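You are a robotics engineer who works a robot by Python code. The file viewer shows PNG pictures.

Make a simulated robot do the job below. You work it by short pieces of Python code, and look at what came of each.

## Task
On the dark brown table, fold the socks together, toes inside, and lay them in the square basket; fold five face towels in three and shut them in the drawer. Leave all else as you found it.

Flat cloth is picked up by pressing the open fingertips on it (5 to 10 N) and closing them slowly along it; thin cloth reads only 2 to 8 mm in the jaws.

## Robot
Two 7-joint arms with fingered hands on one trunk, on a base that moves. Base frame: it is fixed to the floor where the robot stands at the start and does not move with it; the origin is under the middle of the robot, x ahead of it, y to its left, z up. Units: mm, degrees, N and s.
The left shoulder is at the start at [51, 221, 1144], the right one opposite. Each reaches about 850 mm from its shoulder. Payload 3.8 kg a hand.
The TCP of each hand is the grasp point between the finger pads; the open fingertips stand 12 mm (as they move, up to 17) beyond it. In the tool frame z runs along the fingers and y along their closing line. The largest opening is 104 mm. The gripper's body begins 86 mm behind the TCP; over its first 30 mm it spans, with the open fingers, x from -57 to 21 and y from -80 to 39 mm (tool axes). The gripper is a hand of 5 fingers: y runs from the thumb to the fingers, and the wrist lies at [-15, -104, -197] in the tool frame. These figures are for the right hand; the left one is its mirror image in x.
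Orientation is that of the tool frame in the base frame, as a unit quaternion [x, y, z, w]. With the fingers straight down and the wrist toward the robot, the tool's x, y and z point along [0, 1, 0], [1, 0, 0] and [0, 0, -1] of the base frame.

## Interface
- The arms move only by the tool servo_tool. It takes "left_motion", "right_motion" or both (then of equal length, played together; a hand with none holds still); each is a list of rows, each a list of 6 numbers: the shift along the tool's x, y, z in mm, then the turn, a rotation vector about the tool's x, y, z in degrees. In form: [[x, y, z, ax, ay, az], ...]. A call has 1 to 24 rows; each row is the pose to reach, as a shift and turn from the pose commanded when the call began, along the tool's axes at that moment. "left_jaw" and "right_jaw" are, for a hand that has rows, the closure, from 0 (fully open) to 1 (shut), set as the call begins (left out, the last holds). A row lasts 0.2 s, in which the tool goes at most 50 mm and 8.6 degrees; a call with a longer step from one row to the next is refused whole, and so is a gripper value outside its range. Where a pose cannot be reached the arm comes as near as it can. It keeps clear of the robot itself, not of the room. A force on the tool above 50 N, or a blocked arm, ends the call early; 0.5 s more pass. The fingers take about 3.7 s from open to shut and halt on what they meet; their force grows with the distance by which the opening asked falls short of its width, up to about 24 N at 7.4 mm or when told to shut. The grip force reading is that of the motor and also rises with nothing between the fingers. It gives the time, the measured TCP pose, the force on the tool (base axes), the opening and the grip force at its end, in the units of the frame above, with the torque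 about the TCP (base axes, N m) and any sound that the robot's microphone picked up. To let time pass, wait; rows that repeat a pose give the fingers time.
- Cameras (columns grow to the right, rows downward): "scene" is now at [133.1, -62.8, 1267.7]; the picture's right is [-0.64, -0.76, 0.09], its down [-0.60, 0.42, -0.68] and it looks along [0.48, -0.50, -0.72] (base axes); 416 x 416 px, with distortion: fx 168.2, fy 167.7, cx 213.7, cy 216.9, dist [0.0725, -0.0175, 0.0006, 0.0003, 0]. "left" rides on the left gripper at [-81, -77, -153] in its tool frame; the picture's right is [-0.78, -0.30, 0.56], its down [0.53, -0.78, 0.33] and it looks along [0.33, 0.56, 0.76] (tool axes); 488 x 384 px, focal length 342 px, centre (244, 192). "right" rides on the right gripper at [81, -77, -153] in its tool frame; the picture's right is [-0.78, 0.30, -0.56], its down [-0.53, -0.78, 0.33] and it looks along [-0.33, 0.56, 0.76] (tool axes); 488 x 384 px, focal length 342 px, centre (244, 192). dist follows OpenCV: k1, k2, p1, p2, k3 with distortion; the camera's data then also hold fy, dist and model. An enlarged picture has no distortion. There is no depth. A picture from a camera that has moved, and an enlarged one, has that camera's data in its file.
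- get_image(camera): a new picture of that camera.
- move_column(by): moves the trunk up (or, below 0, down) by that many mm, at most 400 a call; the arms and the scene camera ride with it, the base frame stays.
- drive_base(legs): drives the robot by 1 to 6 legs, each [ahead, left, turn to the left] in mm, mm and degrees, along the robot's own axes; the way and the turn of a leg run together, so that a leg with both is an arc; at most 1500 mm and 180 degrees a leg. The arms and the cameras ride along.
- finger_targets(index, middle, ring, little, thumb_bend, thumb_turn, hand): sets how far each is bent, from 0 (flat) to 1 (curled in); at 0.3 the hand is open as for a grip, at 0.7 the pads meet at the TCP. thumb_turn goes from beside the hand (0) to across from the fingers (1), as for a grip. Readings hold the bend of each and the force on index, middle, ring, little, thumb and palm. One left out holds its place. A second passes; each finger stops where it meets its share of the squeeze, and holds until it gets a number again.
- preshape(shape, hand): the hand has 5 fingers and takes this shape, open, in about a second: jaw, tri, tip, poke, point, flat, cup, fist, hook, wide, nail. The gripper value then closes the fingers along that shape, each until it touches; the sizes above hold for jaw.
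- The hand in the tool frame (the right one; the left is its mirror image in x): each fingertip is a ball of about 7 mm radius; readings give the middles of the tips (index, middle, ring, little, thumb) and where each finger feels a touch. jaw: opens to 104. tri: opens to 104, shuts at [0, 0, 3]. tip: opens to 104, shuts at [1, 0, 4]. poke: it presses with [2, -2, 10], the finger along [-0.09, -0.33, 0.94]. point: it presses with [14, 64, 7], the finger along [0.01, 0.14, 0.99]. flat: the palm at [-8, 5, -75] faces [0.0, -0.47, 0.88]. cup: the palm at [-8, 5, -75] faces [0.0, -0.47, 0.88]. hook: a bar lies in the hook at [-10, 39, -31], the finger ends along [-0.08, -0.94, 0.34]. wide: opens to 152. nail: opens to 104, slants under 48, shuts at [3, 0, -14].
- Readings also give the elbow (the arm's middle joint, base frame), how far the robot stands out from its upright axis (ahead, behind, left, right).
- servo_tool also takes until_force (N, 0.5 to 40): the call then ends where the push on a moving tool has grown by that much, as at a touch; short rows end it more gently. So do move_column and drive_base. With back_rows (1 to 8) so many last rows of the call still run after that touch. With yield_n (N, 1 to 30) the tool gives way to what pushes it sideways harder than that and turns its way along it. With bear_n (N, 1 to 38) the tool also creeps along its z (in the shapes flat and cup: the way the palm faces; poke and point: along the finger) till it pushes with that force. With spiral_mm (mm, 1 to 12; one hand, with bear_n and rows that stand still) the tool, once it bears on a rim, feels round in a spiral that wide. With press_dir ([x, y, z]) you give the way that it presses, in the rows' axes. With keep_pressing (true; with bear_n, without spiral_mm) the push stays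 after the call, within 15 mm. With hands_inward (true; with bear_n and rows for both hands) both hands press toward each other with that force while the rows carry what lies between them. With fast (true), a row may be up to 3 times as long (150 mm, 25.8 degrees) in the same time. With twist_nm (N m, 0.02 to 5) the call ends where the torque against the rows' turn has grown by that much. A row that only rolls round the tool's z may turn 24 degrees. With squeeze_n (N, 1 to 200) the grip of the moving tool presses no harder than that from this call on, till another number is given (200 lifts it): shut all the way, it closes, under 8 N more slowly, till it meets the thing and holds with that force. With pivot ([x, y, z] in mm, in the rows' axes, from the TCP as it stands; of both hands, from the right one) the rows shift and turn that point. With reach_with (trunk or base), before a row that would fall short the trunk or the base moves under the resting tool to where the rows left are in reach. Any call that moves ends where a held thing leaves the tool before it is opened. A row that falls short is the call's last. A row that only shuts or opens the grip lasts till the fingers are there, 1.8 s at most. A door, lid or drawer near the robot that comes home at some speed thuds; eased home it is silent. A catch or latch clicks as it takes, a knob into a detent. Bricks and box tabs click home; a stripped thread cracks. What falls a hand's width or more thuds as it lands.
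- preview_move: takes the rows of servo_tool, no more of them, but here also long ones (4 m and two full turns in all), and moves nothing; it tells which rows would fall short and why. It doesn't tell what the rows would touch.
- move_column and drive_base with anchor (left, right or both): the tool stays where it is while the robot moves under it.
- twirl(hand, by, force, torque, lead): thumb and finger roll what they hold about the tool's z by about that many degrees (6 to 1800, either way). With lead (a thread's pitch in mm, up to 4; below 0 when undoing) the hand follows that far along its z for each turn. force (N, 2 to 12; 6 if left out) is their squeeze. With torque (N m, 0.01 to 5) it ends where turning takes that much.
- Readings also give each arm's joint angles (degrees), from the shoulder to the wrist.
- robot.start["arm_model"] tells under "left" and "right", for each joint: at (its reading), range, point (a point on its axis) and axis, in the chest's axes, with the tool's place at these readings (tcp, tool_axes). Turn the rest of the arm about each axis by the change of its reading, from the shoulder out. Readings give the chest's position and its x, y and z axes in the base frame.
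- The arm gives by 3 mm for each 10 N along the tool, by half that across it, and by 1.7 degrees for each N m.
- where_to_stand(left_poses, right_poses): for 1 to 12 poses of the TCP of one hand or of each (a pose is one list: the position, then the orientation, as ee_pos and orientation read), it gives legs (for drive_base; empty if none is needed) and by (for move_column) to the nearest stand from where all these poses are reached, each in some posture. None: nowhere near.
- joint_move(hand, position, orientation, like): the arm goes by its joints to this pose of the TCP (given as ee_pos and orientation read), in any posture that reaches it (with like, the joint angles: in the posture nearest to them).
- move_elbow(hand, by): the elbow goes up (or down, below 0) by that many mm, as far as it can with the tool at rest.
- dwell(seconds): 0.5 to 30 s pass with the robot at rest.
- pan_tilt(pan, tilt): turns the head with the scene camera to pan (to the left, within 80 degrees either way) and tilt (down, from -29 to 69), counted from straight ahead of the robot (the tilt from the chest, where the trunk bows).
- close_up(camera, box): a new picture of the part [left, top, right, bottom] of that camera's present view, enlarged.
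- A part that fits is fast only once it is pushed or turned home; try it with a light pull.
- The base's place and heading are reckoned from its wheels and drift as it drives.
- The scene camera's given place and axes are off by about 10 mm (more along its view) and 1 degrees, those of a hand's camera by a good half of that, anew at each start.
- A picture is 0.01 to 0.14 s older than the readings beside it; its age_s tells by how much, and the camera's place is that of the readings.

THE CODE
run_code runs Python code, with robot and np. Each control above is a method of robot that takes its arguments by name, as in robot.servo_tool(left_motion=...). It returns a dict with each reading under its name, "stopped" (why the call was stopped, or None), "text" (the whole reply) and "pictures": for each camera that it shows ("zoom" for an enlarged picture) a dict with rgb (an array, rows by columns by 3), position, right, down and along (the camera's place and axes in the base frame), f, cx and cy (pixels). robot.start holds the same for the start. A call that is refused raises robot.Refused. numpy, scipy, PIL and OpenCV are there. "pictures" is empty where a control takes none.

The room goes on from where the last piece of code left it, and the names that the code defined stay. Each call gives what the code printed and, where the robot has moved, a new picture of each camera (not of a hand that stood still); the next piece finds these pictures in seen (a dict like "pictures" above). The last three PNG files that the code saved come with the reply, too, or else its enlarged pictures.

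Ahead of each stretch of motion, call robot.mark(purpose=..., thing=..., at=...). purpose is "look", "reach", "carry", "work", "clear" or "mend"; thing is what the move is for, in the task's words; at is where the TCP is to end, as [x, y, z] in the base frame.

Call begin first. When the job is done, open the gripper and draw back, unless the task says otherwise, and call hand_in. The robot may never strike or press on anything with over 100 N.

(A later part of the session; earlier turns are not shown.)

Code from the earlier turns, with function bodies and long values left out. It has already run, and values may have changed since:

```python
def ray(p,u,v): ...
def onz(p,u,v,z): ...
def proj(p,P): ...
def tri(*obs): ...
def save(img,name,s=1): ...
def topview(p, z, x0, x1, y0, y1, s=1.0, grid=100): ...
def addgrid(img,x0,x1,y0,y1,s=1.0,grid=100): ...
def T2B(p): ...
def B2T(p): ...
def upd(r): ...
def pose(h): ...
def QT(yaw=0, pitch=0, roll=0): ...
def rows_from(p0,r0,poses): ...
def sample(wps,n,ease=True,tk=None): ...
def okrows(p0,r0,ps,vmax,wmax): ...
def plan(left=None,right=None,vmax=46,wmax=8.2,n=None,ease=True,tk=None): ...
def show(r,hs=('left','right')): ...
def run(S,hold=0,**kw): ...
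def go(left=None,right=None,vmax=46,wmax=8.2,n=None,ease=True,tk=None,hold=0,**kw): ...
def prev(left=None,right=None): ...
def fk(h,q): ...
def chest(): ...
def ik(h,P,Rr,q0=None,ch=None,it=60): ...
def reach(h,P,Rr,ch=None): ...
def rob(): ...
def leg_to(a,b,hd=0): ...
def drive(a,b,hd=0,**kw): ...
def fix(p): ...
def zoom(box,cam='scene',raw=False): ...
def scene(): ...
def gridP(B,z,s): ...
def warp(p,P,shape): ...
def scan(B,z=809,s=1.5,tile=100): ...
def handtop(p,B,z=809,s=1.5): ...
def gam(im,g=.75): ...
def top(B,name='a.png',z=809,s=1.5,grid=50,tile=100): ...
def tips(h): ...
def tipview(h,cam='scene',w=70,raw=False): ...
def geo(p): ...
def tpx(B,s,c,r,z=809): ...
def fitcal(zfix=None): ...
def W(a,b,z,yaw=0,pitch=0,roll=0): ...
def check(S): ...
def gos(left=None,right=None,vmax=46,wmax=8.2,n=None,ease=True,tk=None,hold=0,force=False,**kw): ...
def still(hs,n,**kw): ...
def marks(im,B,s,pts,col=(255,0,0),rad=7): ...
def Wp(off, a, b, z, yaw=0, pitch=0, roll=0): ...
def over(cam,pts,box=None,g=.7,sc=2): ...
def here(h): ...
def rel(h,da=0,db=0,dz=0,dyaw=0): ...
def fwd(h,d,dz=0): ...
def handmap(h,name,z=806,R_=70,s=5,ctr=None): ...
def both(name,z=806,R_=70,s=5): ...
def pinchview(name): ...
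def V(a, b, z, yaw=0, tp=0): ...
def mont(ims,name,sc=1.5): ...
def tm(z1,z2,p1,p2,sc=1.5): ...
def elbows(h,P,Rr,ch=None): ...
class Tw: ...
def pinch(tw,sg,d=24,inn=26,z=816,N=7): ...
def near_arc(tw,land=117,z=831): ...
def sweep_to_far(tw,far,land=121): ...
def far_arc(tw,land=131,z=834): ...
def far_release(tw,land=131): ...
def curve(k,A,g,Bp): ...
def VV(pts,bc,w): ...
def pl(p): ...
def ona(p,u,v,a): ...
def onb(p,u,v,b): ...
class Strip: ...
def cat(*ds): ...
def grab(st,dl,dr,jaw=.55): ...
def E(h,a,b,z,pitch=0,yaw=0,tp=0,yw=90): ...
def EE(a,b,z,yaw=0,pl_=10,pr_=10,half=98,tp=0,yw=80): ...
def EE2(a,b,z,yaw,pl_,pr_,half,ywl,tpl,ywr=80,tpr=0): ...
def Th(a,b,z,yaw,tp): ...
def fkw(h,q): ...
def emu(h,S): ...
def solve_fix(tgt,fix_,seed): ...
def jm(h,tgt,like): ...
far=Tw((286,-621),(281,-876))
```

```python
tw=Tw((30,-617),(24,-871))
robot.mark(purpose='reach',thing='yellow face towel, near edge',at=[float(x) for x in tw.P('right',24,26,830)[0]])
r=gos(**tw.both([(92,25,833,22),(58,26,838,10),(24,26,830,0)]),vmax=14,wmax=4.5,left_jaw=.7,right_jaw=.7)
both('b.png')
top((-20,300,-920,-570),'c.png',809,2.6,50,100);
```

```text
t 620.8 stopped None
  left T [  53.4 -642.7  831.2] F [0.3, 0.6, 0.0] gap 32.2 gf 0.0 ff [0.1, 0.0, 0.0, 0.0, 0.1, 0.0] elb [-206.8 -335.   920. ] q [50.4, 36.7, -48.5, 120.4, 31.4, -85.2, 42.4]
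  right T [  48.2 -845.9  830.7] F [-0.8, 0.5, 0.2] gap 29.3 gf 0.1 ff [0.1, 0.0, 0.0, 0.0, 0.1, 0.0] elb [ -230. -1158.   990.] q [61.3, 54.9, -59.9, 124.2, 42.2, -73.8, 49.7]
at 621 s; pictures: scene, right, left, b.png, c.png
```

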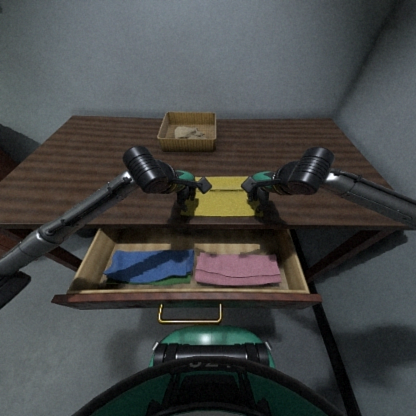

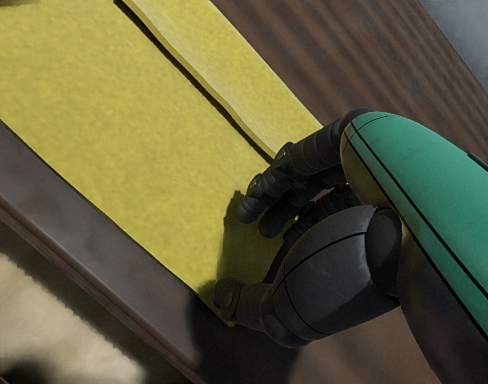

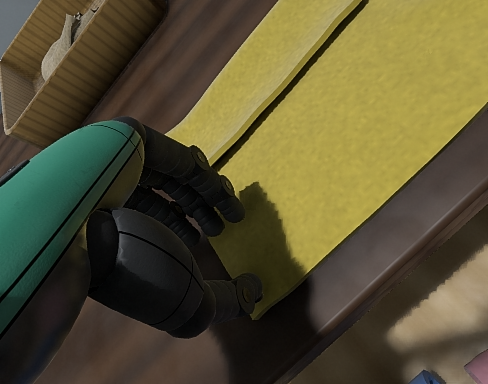

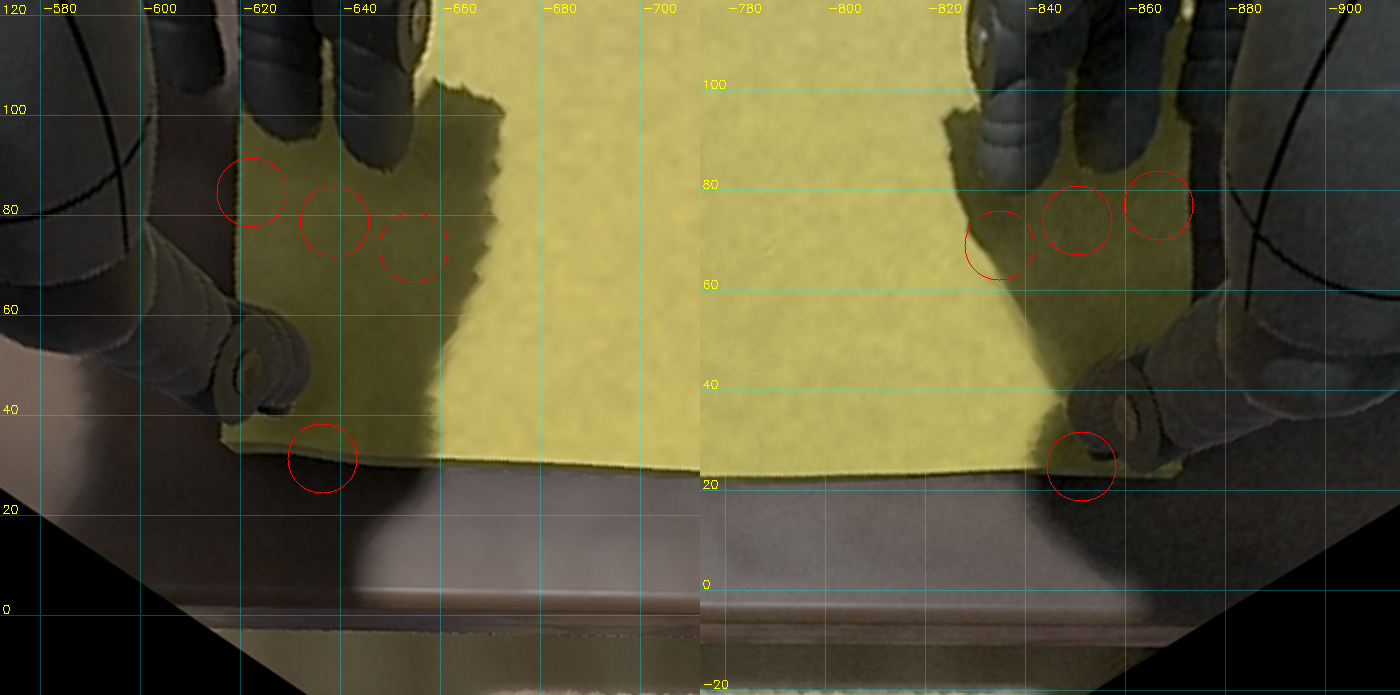

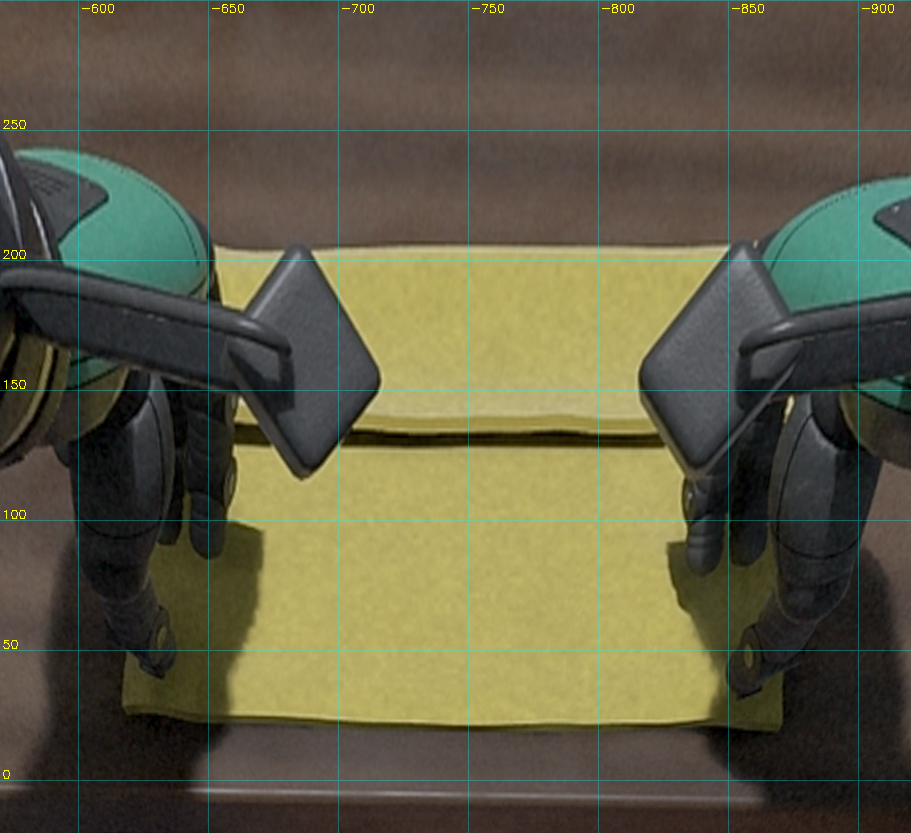

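```python
tw=Tw((32,-618),(25,-872))
robot.mark(purpose='work',thing='yellow face towel, fold near third',at=[float(x) for x in tw.P('right',124,24,834)[0]])
pinch(tw,1)
pinchview('b.png')
near_arc(tw,land=124,z=834)
top((20,300,-920,-570),'c.png',812,2.6,50,100);
pinchview('a.png')
```

```text
t 622.3 stopped None
  left T [  55.2 -645.5  815.5] F [0.0, 1.1, 2.1] gap 28.4 gf 0.0 ff [0.1, 0.1, 0.0, 0.1, 0.0, 0.0] elb [-210.2 -336.7  916. ] q [49.3, 36.5, -49.5, 119.0, 30.0, -82.9, 41.9]
  right T [  49.1 -846.1  815.9] F [-0.7, 0.4, 0.5] gap 29.6 gf 0.0 ff [0.0, 0.1, 0.0, 0.1, 0.0, 0.0] elb [ -232.3 -1157.5   985. ] q [59.8, 54.7, -60.7, 123.3, 40.3, -72.1, 49.8]
t 624.0 stopped None
  left T [  55.5 -646.   814.4] F [0.0, 1.5, 7.8] gap 30.7 gf 0.0 ff [0.0, 0.0, 0.1, 0.0, 0.0, 0.1] elb [-211.6 -336.7  915. ] q [49.0, 36.4, -49.7, 118.8, 29.6, -82.5, 42.0]
  right T [  49.5 -846.1  813.4] F [-1.2, 1.3, 5.9] gap 33.1 gf 0.0 ff [0.0, 0.0, 0.1, 0.0, 0.1, 0.1] elb [ -233.  -1157.7   984.1] q [59.4, 54.7, -60.8, 123.0, 39.7, -71.3, 49.8]
t 626.1 stopped None
  left T [  67.9 -650.2  815. ] F [1.1, 0.6, 7.2] gap 0.0 gf 24.5 ff [0.0, 0.1, 0.1, 0.0, 0.1, 0.1] elb [-203.7 -344.6  915.1] q [50.4, 34.6, -49.8, 115.9, 29.8, -82.0, 40.9]
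  right T [  61.5 -842.6  813.7] F [-1.7, 2.5, 6.6] gap 0.0 gf 24.4 ff [0.1, 0.1, 0.1, 0.0, 0.0, 0.1] elb [ -224.5 -1150.    981. ] q [60.3, 52.5, -60.8, 120.1, 40.2, -71.5, 48.5]
t 629.1 stopped None
  left T [ 154.6 -646.9  829.8] F [-0.9, -3.7, -0.1] gap 0.0 gf 23.9 ff [0.1, 0.0, 0.0, 0.1, 0.1, 0.0] elb [-103.5 -471.  1002. ] q [77.8, 8.4, -46.4, 50.0, 54.3, -97.4, 15.8]
  right T [ 150.  -851.   831.1] F [-0.2, 4.5, 0.0] gap 0.0 gf 23.4 ff [0.0, 0.0, 0.1, 0.1, 0.0, 0.0] elb [ -115.6 -1023.5  1016.1] q [80.7, 22.6, -58.9, 57.9, 69.6, -93.3, 18.1]
at 629 s; pictures: scene, right, left, b.png, c.png, a.png
```

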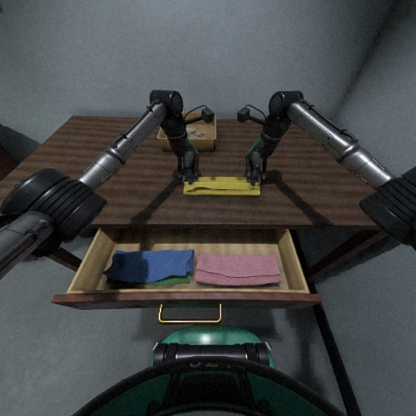

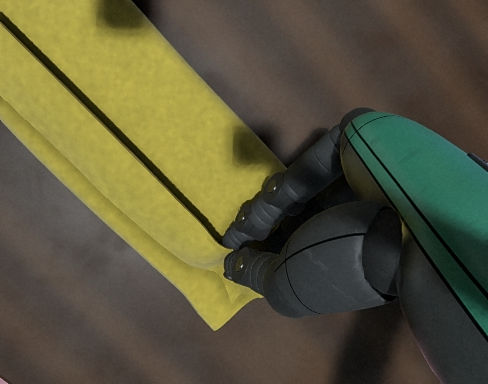

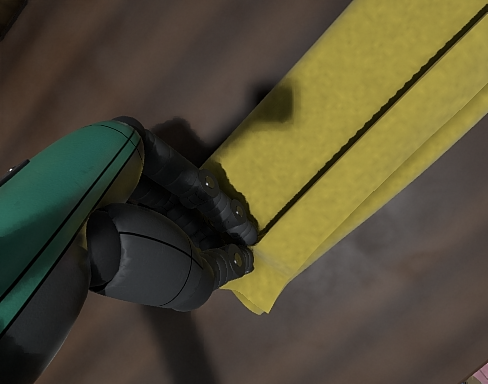

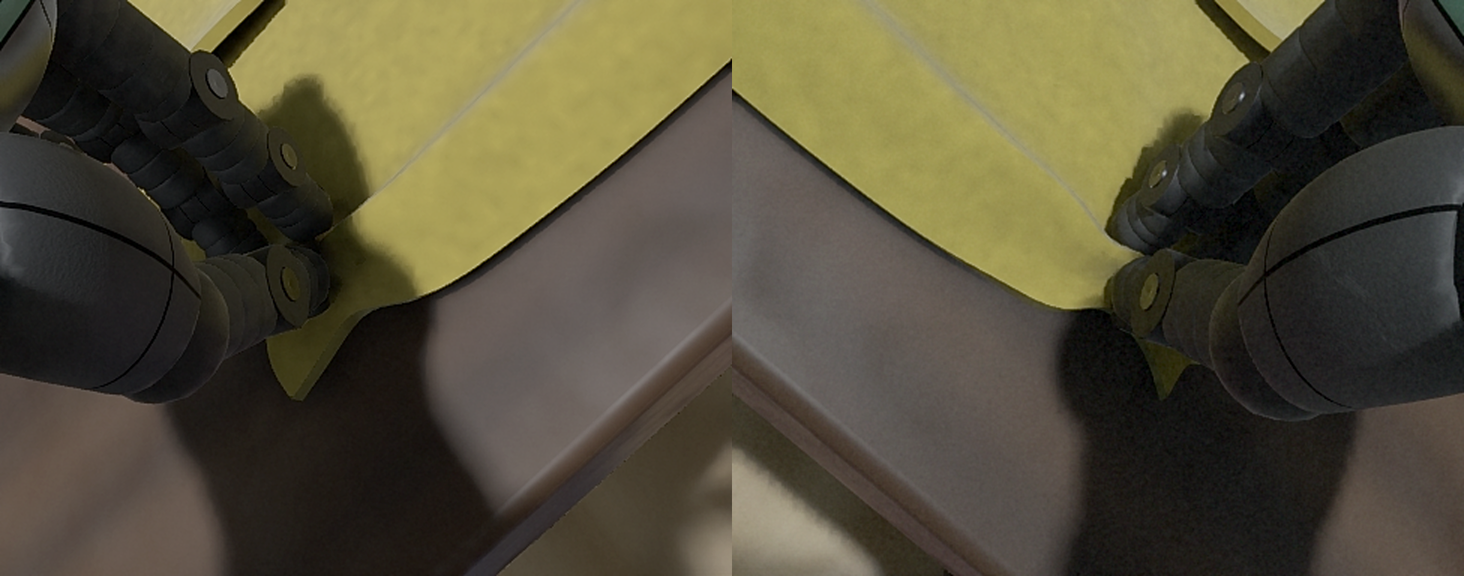

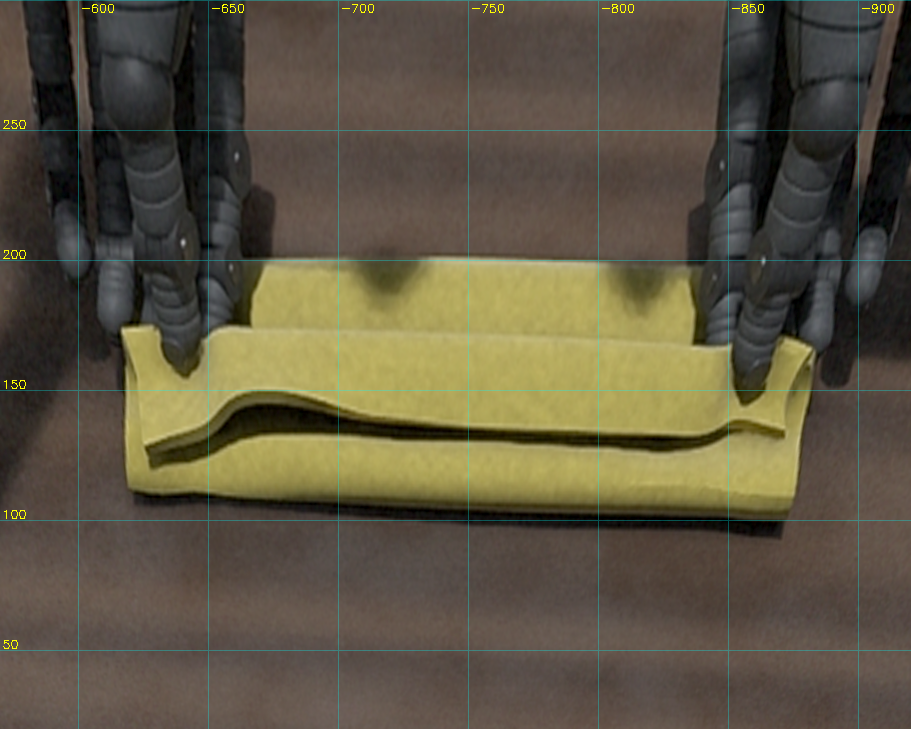

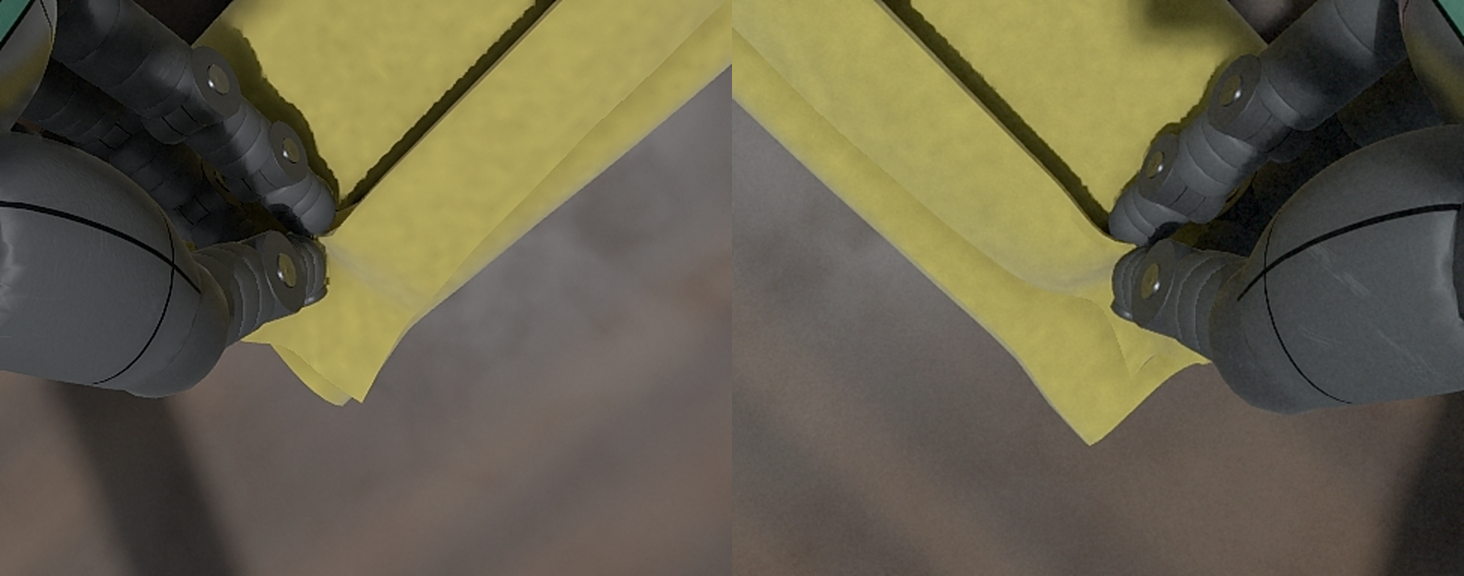

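```python
r=gos(**tw.both([(129,26,835,-36)]),n=4,ease=False,hold=1,left_jaw=.74,right_jaw=.74)
top((20,300,-920,-570),'c.png',812,2.6,50,100);
pinchview('a.png')
```

```text
t 630.5 stopped None
  left T [ 161.3 -645.2  834.4] F [0.3, 0.5, 0.0] gap 28.1 gf 0.1 ff [0.1, 0.0, 0.1, 0.0, 0.1, 0.0] elb [-100.2 -477.4 1010. ] q [79.6, 7.1, -46.6, 46.5, 53.9, -97.2, 14.5]
  right T [ 155.6 -851.4  834.2] F [-1.4, 0.4, -0.1] gap 26.1 gf 0.0 ff [0.0, 0.0, 0.1, 0.0, 0.0, 0.1] elb [ -111.1 -1015.5  1021.1] q [82.1, 20.9, -59.1, 54.6, 69.3, -93.8, 16.9]
at 631 s; pictures: scene, right, left, c.png, a.png
```

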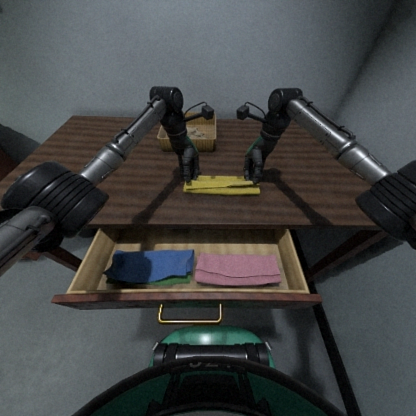

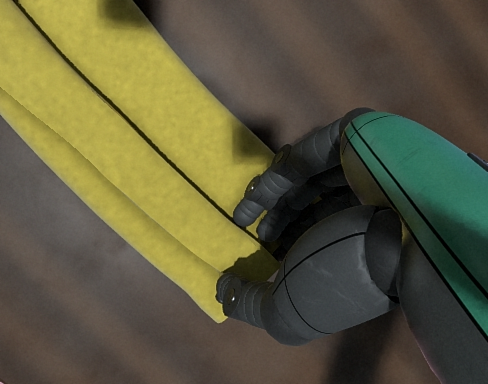

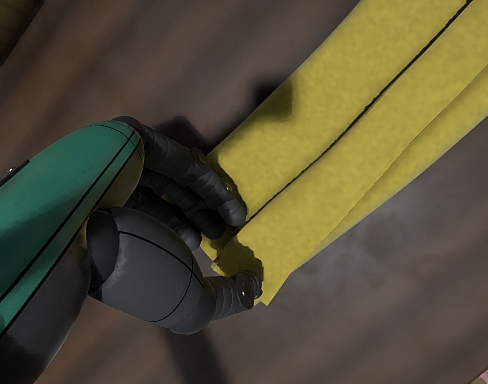

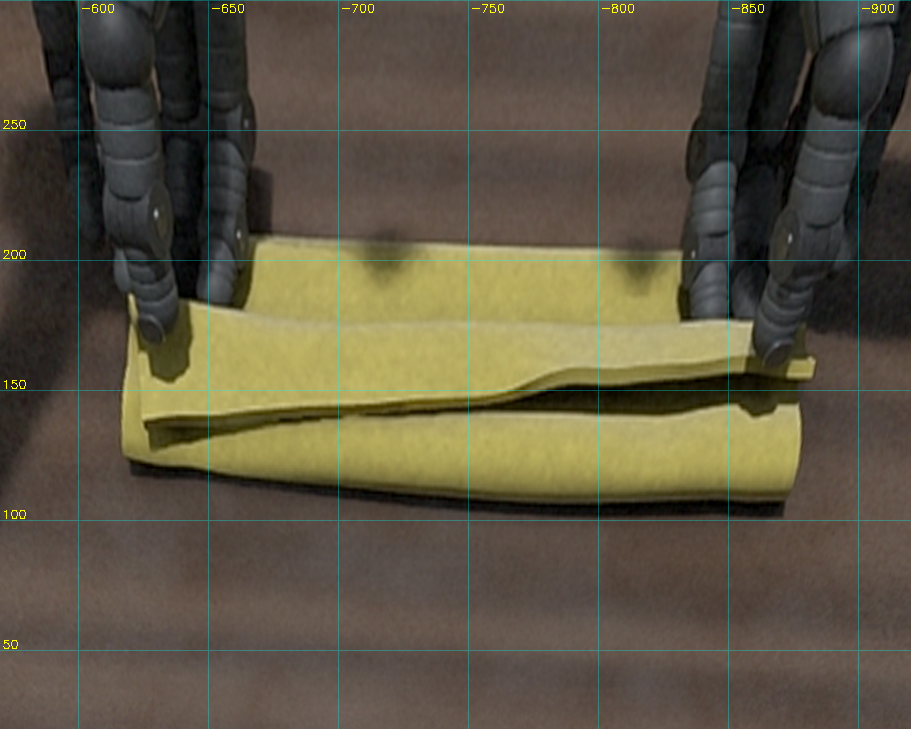

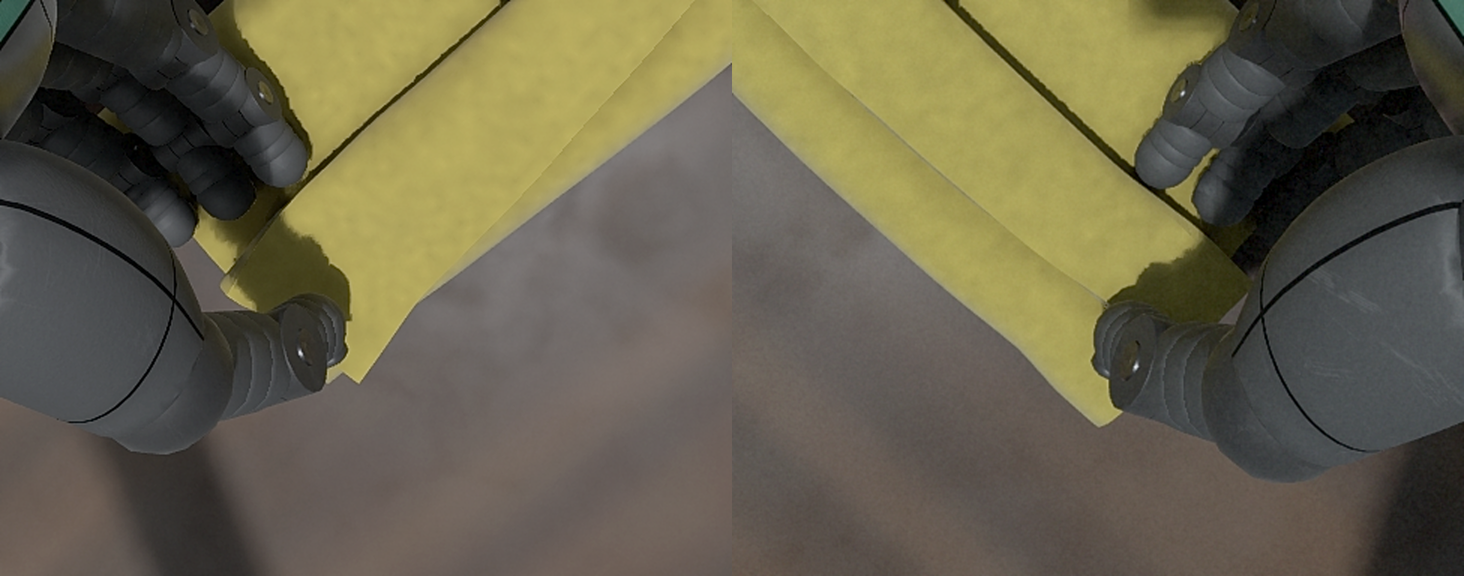

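```python
KL=zoom([200,180,360,330],'left');KR=zoom([130,180,290,330],'right');G1=zoom([178,160,268,215])
save(np.hstack([gam(KL['rgb'],.8),gam(KR['rgb'],.8)]),'a.png',1.5);save(gam(G1['rgb'],.7),'b.png',2.4)
```

```text
at 631 s; pictures: a.png, b.png
```

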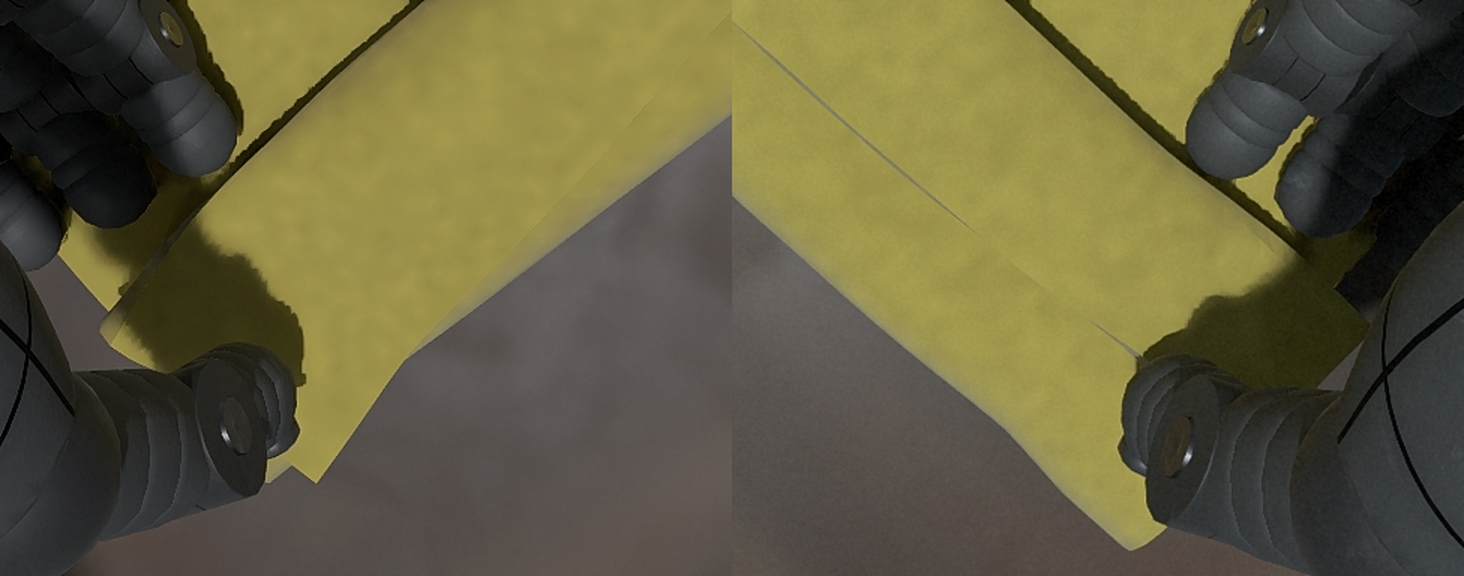

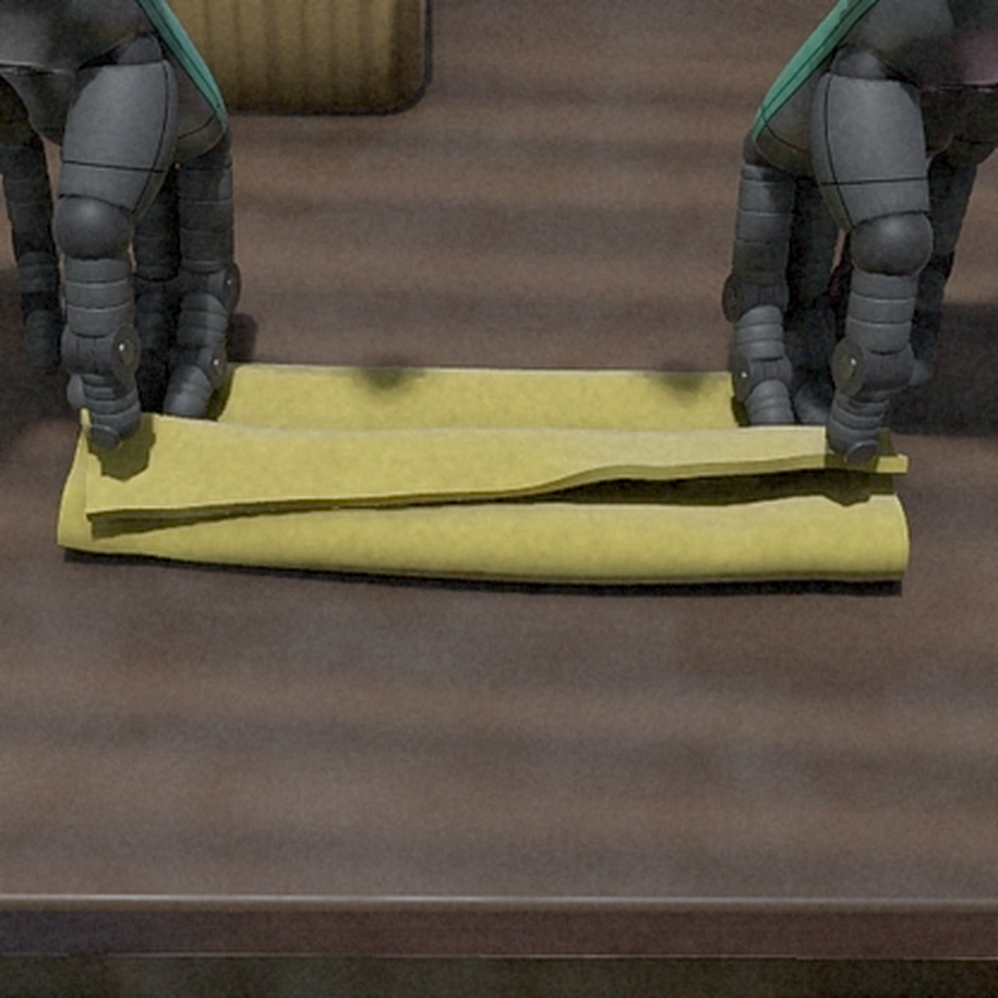

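```python
def curve2(k,A,sk,g,Bp,sg_):
    Bp=np.array(Bp,float)/sg_;t=np.linspace(0,len(Bp)-1,300);Bi=np.c_[np.interp(t,range(len(Bp)),Bp[:,0]),np.interp(t,range(len(Bp)),Bp[:,1])]
    for a in A:
        best=min(((tri((k,a[0]/sk,a[1]/sk),(g,b[0],b[1]))) for b in Bi),key=lambda x:x[1][0]);print(a,B2T(best[0]),round(best[1][0],1))
X,e=tri((KL,317/1.5,484/1.5),(G1,88/2.4,514/2.4));print(B2T(X),e)
curve2(KL,[(360,420),(408,358),(520,240),(640,110)],1.5,G1,[(88,514),(250,502),(500,488),(620,466),(905,456)],2.4)
curve2(KR,[(1135-732,353),(970-732,228),(800-732,80)],1.5,G1,[(88,514),(250,502),(500,488),(620,466),(905,456)],2.4)
print('ridge');curve2(KL,[(240,165),(330,80)],1.5,G1,[(140,415),(250,428),(500,428),(830,427)],2.4)
print('near fold');curve2(KL,[(500,288),(700,137)],1.5,G1,[(62,540),(250,555),(500,572),(900,572)],2.4)
curve2(KR,[(1060-732,490),(900-732,340)],1.5,G1,[(62,540),(250,555),(500,572),(900,572)],2.4)
print([B2T(tips(h)[4]) for h in('left','right')],B2T(tri((KL,270/1.5,400/1.5),(G1,110/2.4,432/2.4))[0]),B2T(tri((KR,(1150-732)/1.5,410/1.5),(G1,853/2.4,445/2.4))[0]))
```

```text
[ 129.9 -627.7  819.3] [0.31209522142216073, 0.31209522142203744]
(360, 420) [ 131.9 -640.2  818.8] 0.1
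(408, 358) [ 133.2 -652.2  818.5] 0.1
(520, 240) [ 134.  -677.5  820.2] 0.1
(640, 110) [ 134.9 -702.9  821. ] 0.1
(403, 353) [ 139.4 -847.   831.2] 0.1
(238, 228) [ 136.8 -817.5  832.3] 0.0
(68, 80) [ 135.9 -787.3  831.9] 0.0
ridge
(240, 165) [ 171.5 -657.   819.5] 0.0
(330, 80) [ 170.1 -675.8  817.9] 0.2
near fold
(500, 288) [ 127.8 -667.2  804.8] 0.1
(700, 137) [ 122.6 -705.5  805.9] 0.1
(328, 490) [ 112.  -860.5  810.7] 0.1
(168, 340) [ 112.8 -825.4  810.2] 0.2
[array([ 144. , -639.4,  843.6]), array([ 137.6, -856.2,  844.3])] [ 146.6 -636.8  836.1] [ 136.2 -854.5  838.8]
at 631 s; pictures: none, as the robot has not moved
```

```python
robot.mark(purpose='work',thing='yellow face towel, turn the hem out flat',at=[float(x) for x in T2B([215,-840,845])])
tt=np.array([0,-21,2.8])
r=gos(right=[Th(124,-853,848,12,-22),Th(114,-846,834,12,-2),Th(122,-843,826,12,12),Th(165,-840,829,12,14),Th(200,-840,836,12,14)],
      left=[V(160,-644,852,-15,-28),V(155,-640,868,-15,-18),V(150,-636,874,-15,-8),V(145,-632,876,-15,0),V(140,-628,876,-15,6)],vmax=12,wmax=6)
top((20,300,-920,-570),'c.png',814,2.6,50,100);
pinchview('a.png')
G1=zoom([178,150,268,215]);save(gam(G1['rgb'],.7),'b.png',2.4)
```

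```text
t 638.6 stopped None
  left T [ 140.2 -628.5  875.6] F [0.4, 0.5, 0.0] gap 27.8 gf 0.1 ff [0.0, 0.0, 0.0, 0.0, 0.0, 0.1] elb [-173.9 -350.4  942.1] q [59.2, 33.1, -46.4, 107.8, 32.5, -80.1, 35.8]
  right T [ 219.4 -836.3  843.7] F [-0.5, 0.5, 0.2] gap 26.7 gf 0.0 ff [0.0, 0.0, 0.1, 0.1, 0.1, 0.0] elb [ -166.8 -1093.1   980. ] q [69.4, 37.9, -62.0, 93.1, 31.9, -58.7, 41.5]
at 639 s; pictures: scene, right, left, c.png, a.png, b.png
```

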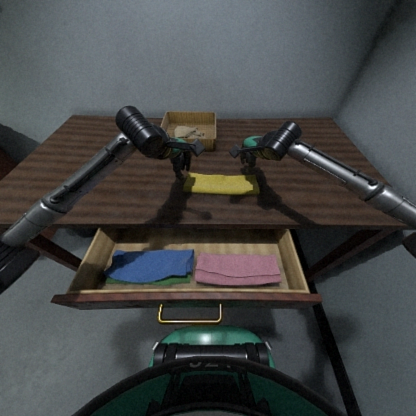

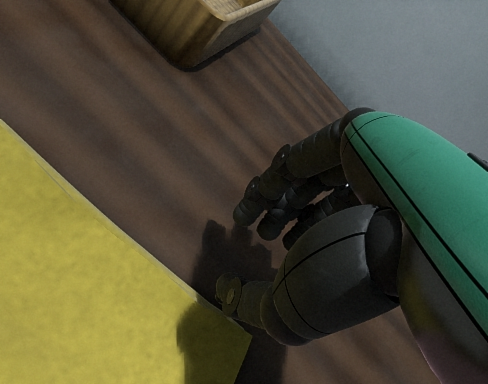

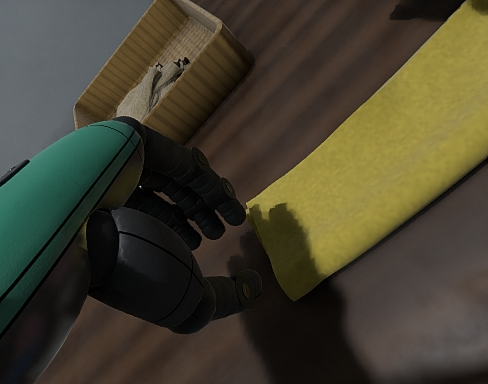

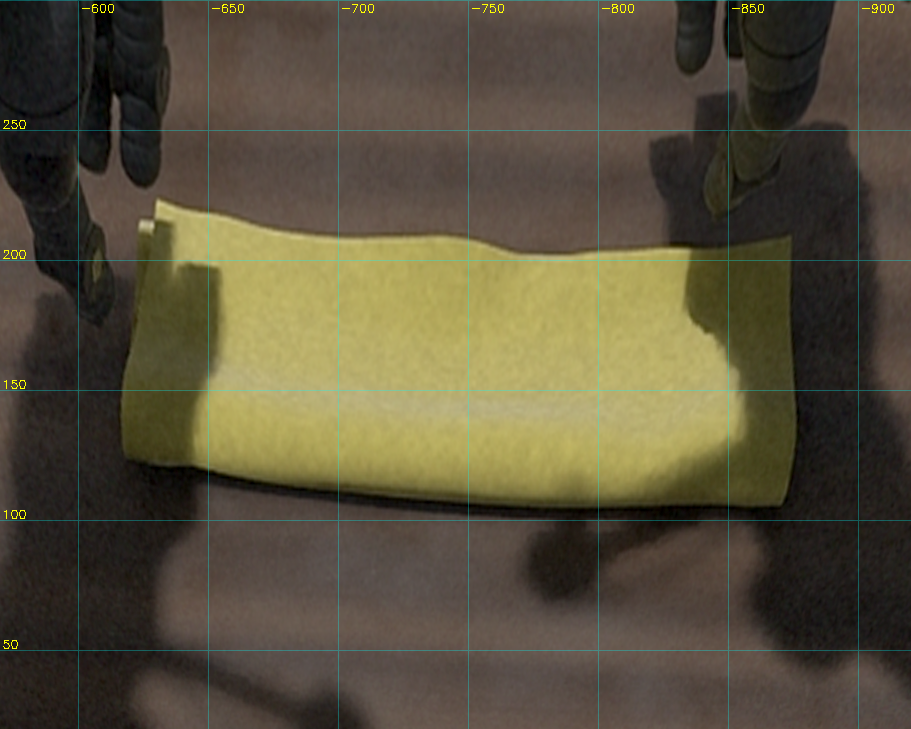

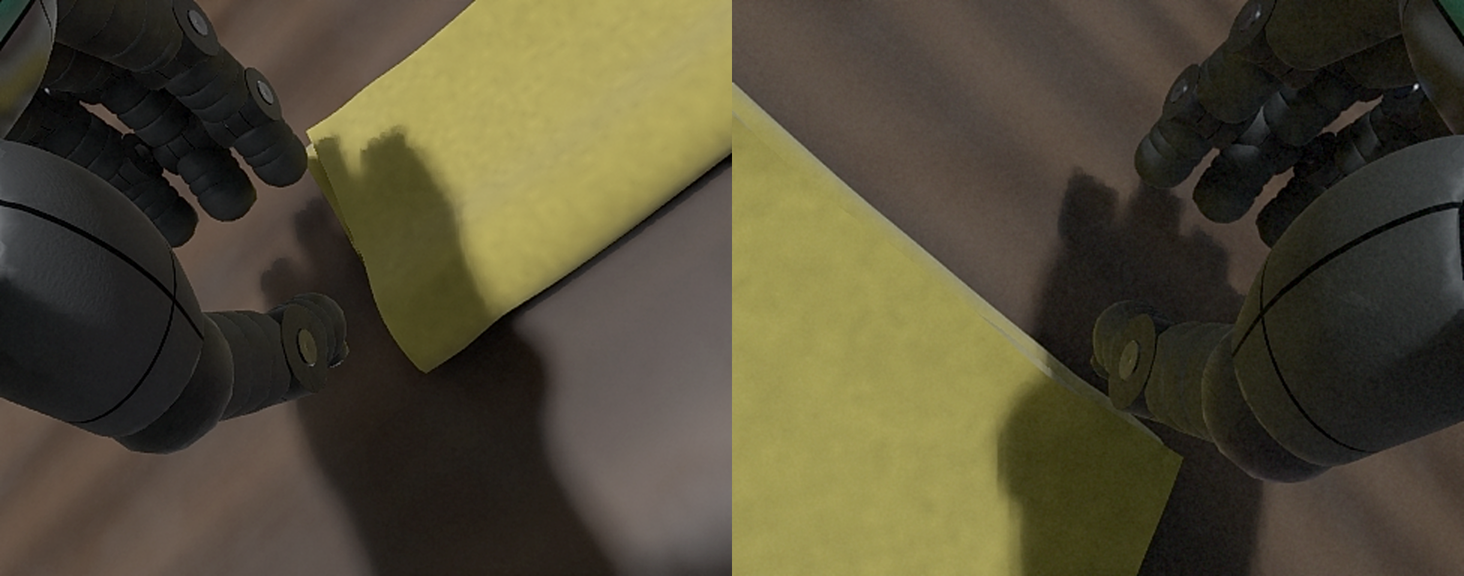

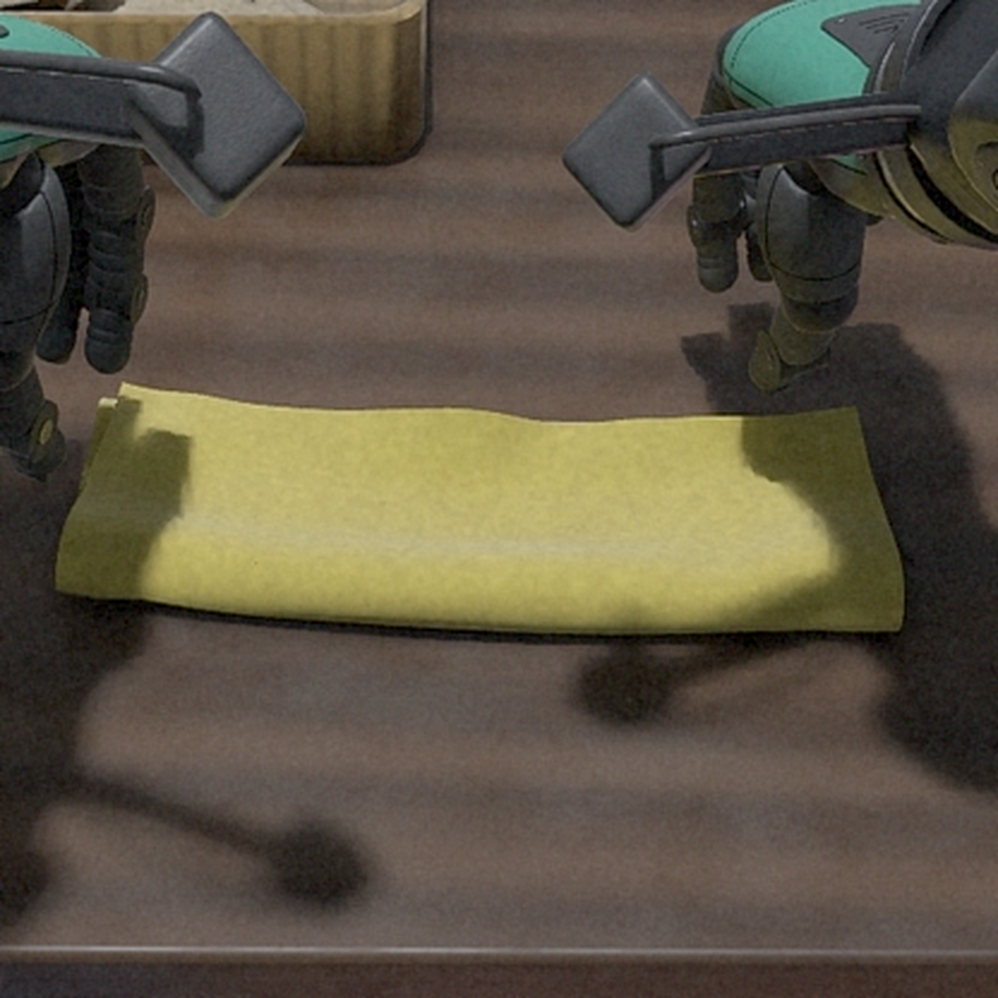

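```python
robot.mark(purpose='reach',thing='yellow face towel, both ends',at=[float(x) for x in T2B([158,-857,820])])
r=gos(left=[E('left',158,-630,865,10,-2,4,48),E('left',170,-637,842,17,-4,2,82)],right=[E('right',190,-848,862,9,0,7,46),E('right',158,-858,843,17,-1,2,82)],left_jaw=.66,right_jaw=.66)
both('b.png',806,80,4.5)
pinchview('a.png')
```

```text
t 641.5 stopped None
  left T [ 169.8 -637.1  842. ] F [0.2, 0.6, -0.2] gap 34.5 gf 0.2 ff [0.1, 0.0, 0.1, 0.0, 0.1, 0.0] elb [-143.9 -382.3  959. ] q [65.9, 25.7, -40.6, 64.7, 95.8, -75.8, -67.4]
  right T [ 158.3 -857.4  842.3] F [-0.7, 0.5, 0.0] gap 35.4 gf 0.1 ff [0.0, 0.0, 0.1, 0.1, 0.1, 0.1] elb [ -173.1 -1106.6   987. ] q [69.3, 40.7, -53.3, 70.7, 111.4, -68.4, -69.0]
at 642 s; pictures: scene, right, left, b.png, a.png
```

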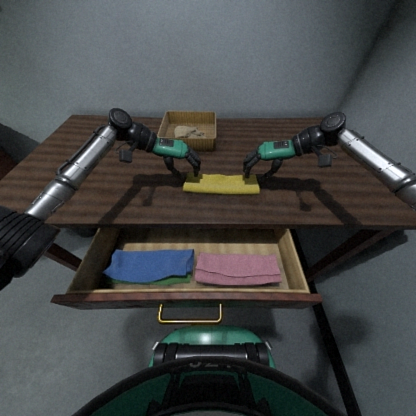

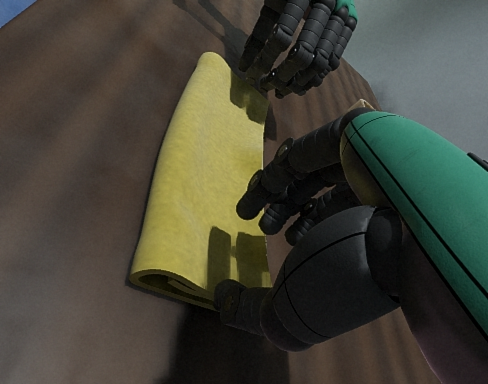

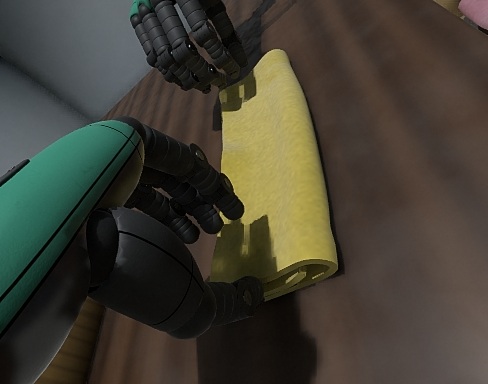

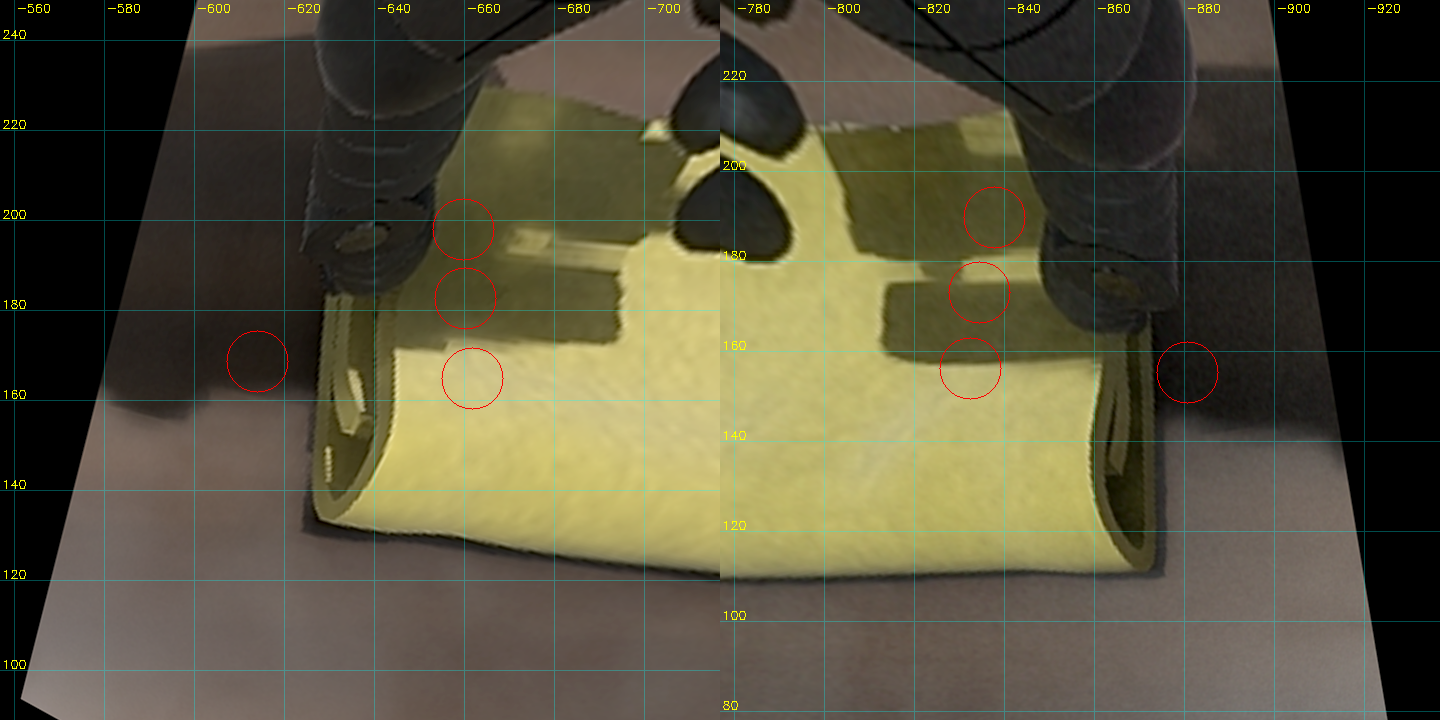

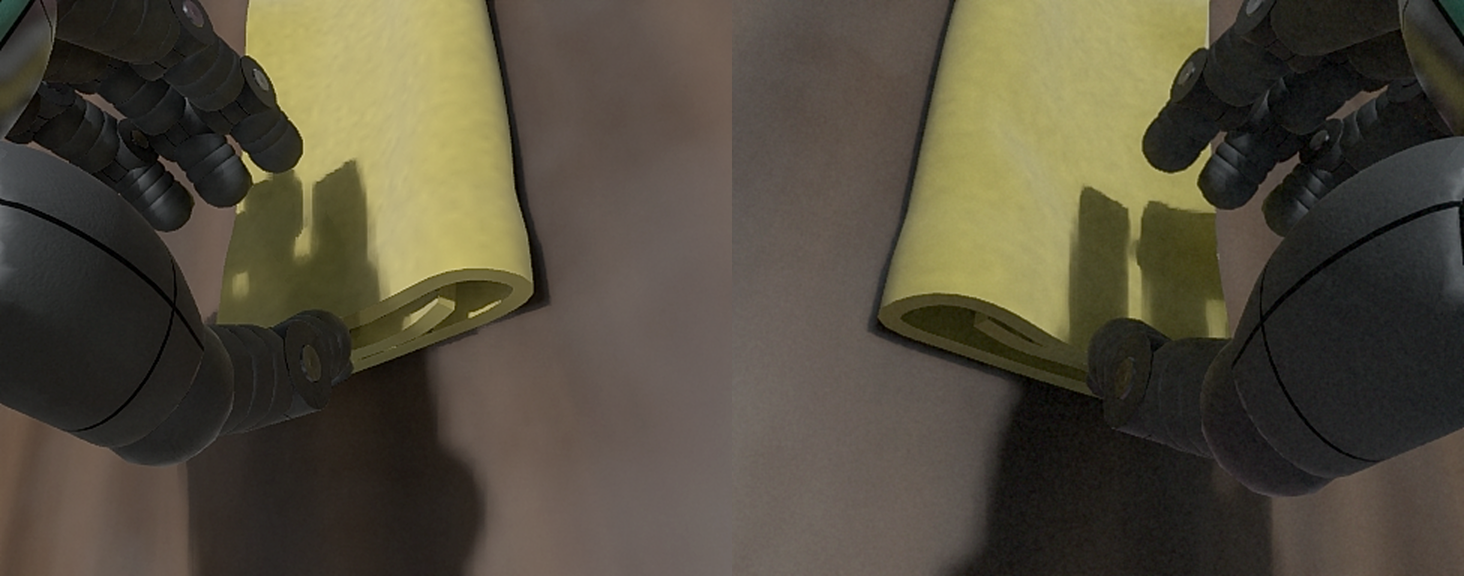

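```python
r=gos(left=[E('left',176,-642,830,17,-4,2,82),E('left',176,-643,820,17,-4,2,82)],right=[E('right',161,-857,830,17,-1,2,82),E('right',161,-857,820,17,-1,2,82)],vmax=9)
r=still(['left','right'],4,bear_n=5)
pinchview('a.png')
r=gos(left=[fwd('left',16,-3)],right=[fwd('right',16,-3)],n=7,ease=False,hold=2,bear_n=5,left_jaw=1.0,right_jaw=1.0)
robot.mark(purpose='carry',thing='yellow face towel into the drawer',at=[float(x) for x in T2B([-90,-885,725])])
r=gos(left=[rel('left',-6,0,34)],right=[rel('right',-6,0,34)],vmax=10)
pinchview('b.png')
save(gam(zoom([170,140,280,220])['rgb'],.6),'c.png',2)
```

```text
t 642.7 stopped None
  left T [ 176.7 -641.8  822. ] F [0.4, 1.3, 2.5] gap 35.1 gf 0.0 ff [0.0, 0.1, 0.0, 0.0, 0.0, 0.0] elb [-141.6 -393.9  956. ] q [65.7, 23.4, -41.0, 60.1, 95.3, -74.8, -71.3]
  right T [ 161.2 -857.7  820.8] F [-0.8, 0.5, 0.3] gap 35.7 gf 0.1 ff [0.0, 0.0, 0.1, 0.0, 0.0, 0.0] elb [ -173.  -1102.7   982.9] q [68.5, 39.9, -55.1, 68.2, 112.4, -66.5, -72.4]
t 644.0 stopped None
  left T [ 176.2 -642.5  821.4] F [0.6, 1.5, 4.8] gap 35.7 gf 0.1 ff [0.1, 0.0, 0.0, 0.0, 0.0, 0.1] elb [-141.6 -393.9  956. ] q [65.6, 23.4, -41.0, 60.2, 95.2, -74.7, -71.4]
  right T [ 161.3 -857.6  820.2] F [-1.1, -1.0, 5.0] gap 34.5 gf 0.0 ff [0.0, 0.0, 0.1, 0.0, 4.8, 0.0] elb [ -172.  -1102.3   983. ] q [68.5, 39.7, -55.1, 68.1, 112.1, -66.5, -72.4]
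t 646.3 stopped None
  left T [ 176.3 -658.   822.2] F [-0.2, 1.9, 5.5] gap 0.0 gf 24.6 ff [0.1, 0.0, 0.1, 0.0, 0.1, 0.0] elb [-138.9 -402.6  955. ] q [65.9, 21.8, -41.5, 60.0, 94.2, -73.8, -70.4]
  right T [ 162.7 -840.9  819. ] F [-1.3, -0.2, 4.2] gap 0.0 gf 24.4 ff [0.1, 0.0, 0.1, 0.0, 0.0, 0.0] elb [ -168.2 -1095.4   980.1] q [68.5, 38.1, -55.4, 68.2, 111.2, -65.4, -71.4]
t 648.1 stopped None
  left T [ 171.4 -657.7  853.2] F [0.1, 0.4, -0.4] gap 0.0 gf 24.1 ff [0.1, 0.0, 0.0, 0.0, 0.0, 0.1] elb [-138.5 -393.5  961.2] q [66.9, 23.5, -40.6, 64.9, 94.1, -75.5, -65.5]
  right T [ 157.6 -841.   850.5] F [-0.6, 0.7, -0.1] gap 0.0 gf 24.1 ff [0.0, 0.0, 0.0, 0.0, 0.1, 0.0] elb [ -170.4 -1105.1   990. ] q [70.0, 40.3, -54.3, 72.8, 110.6, -66.6, -66.7]
at 648 s; pictures: scene, right, left, a.png, b.png, c.png
```

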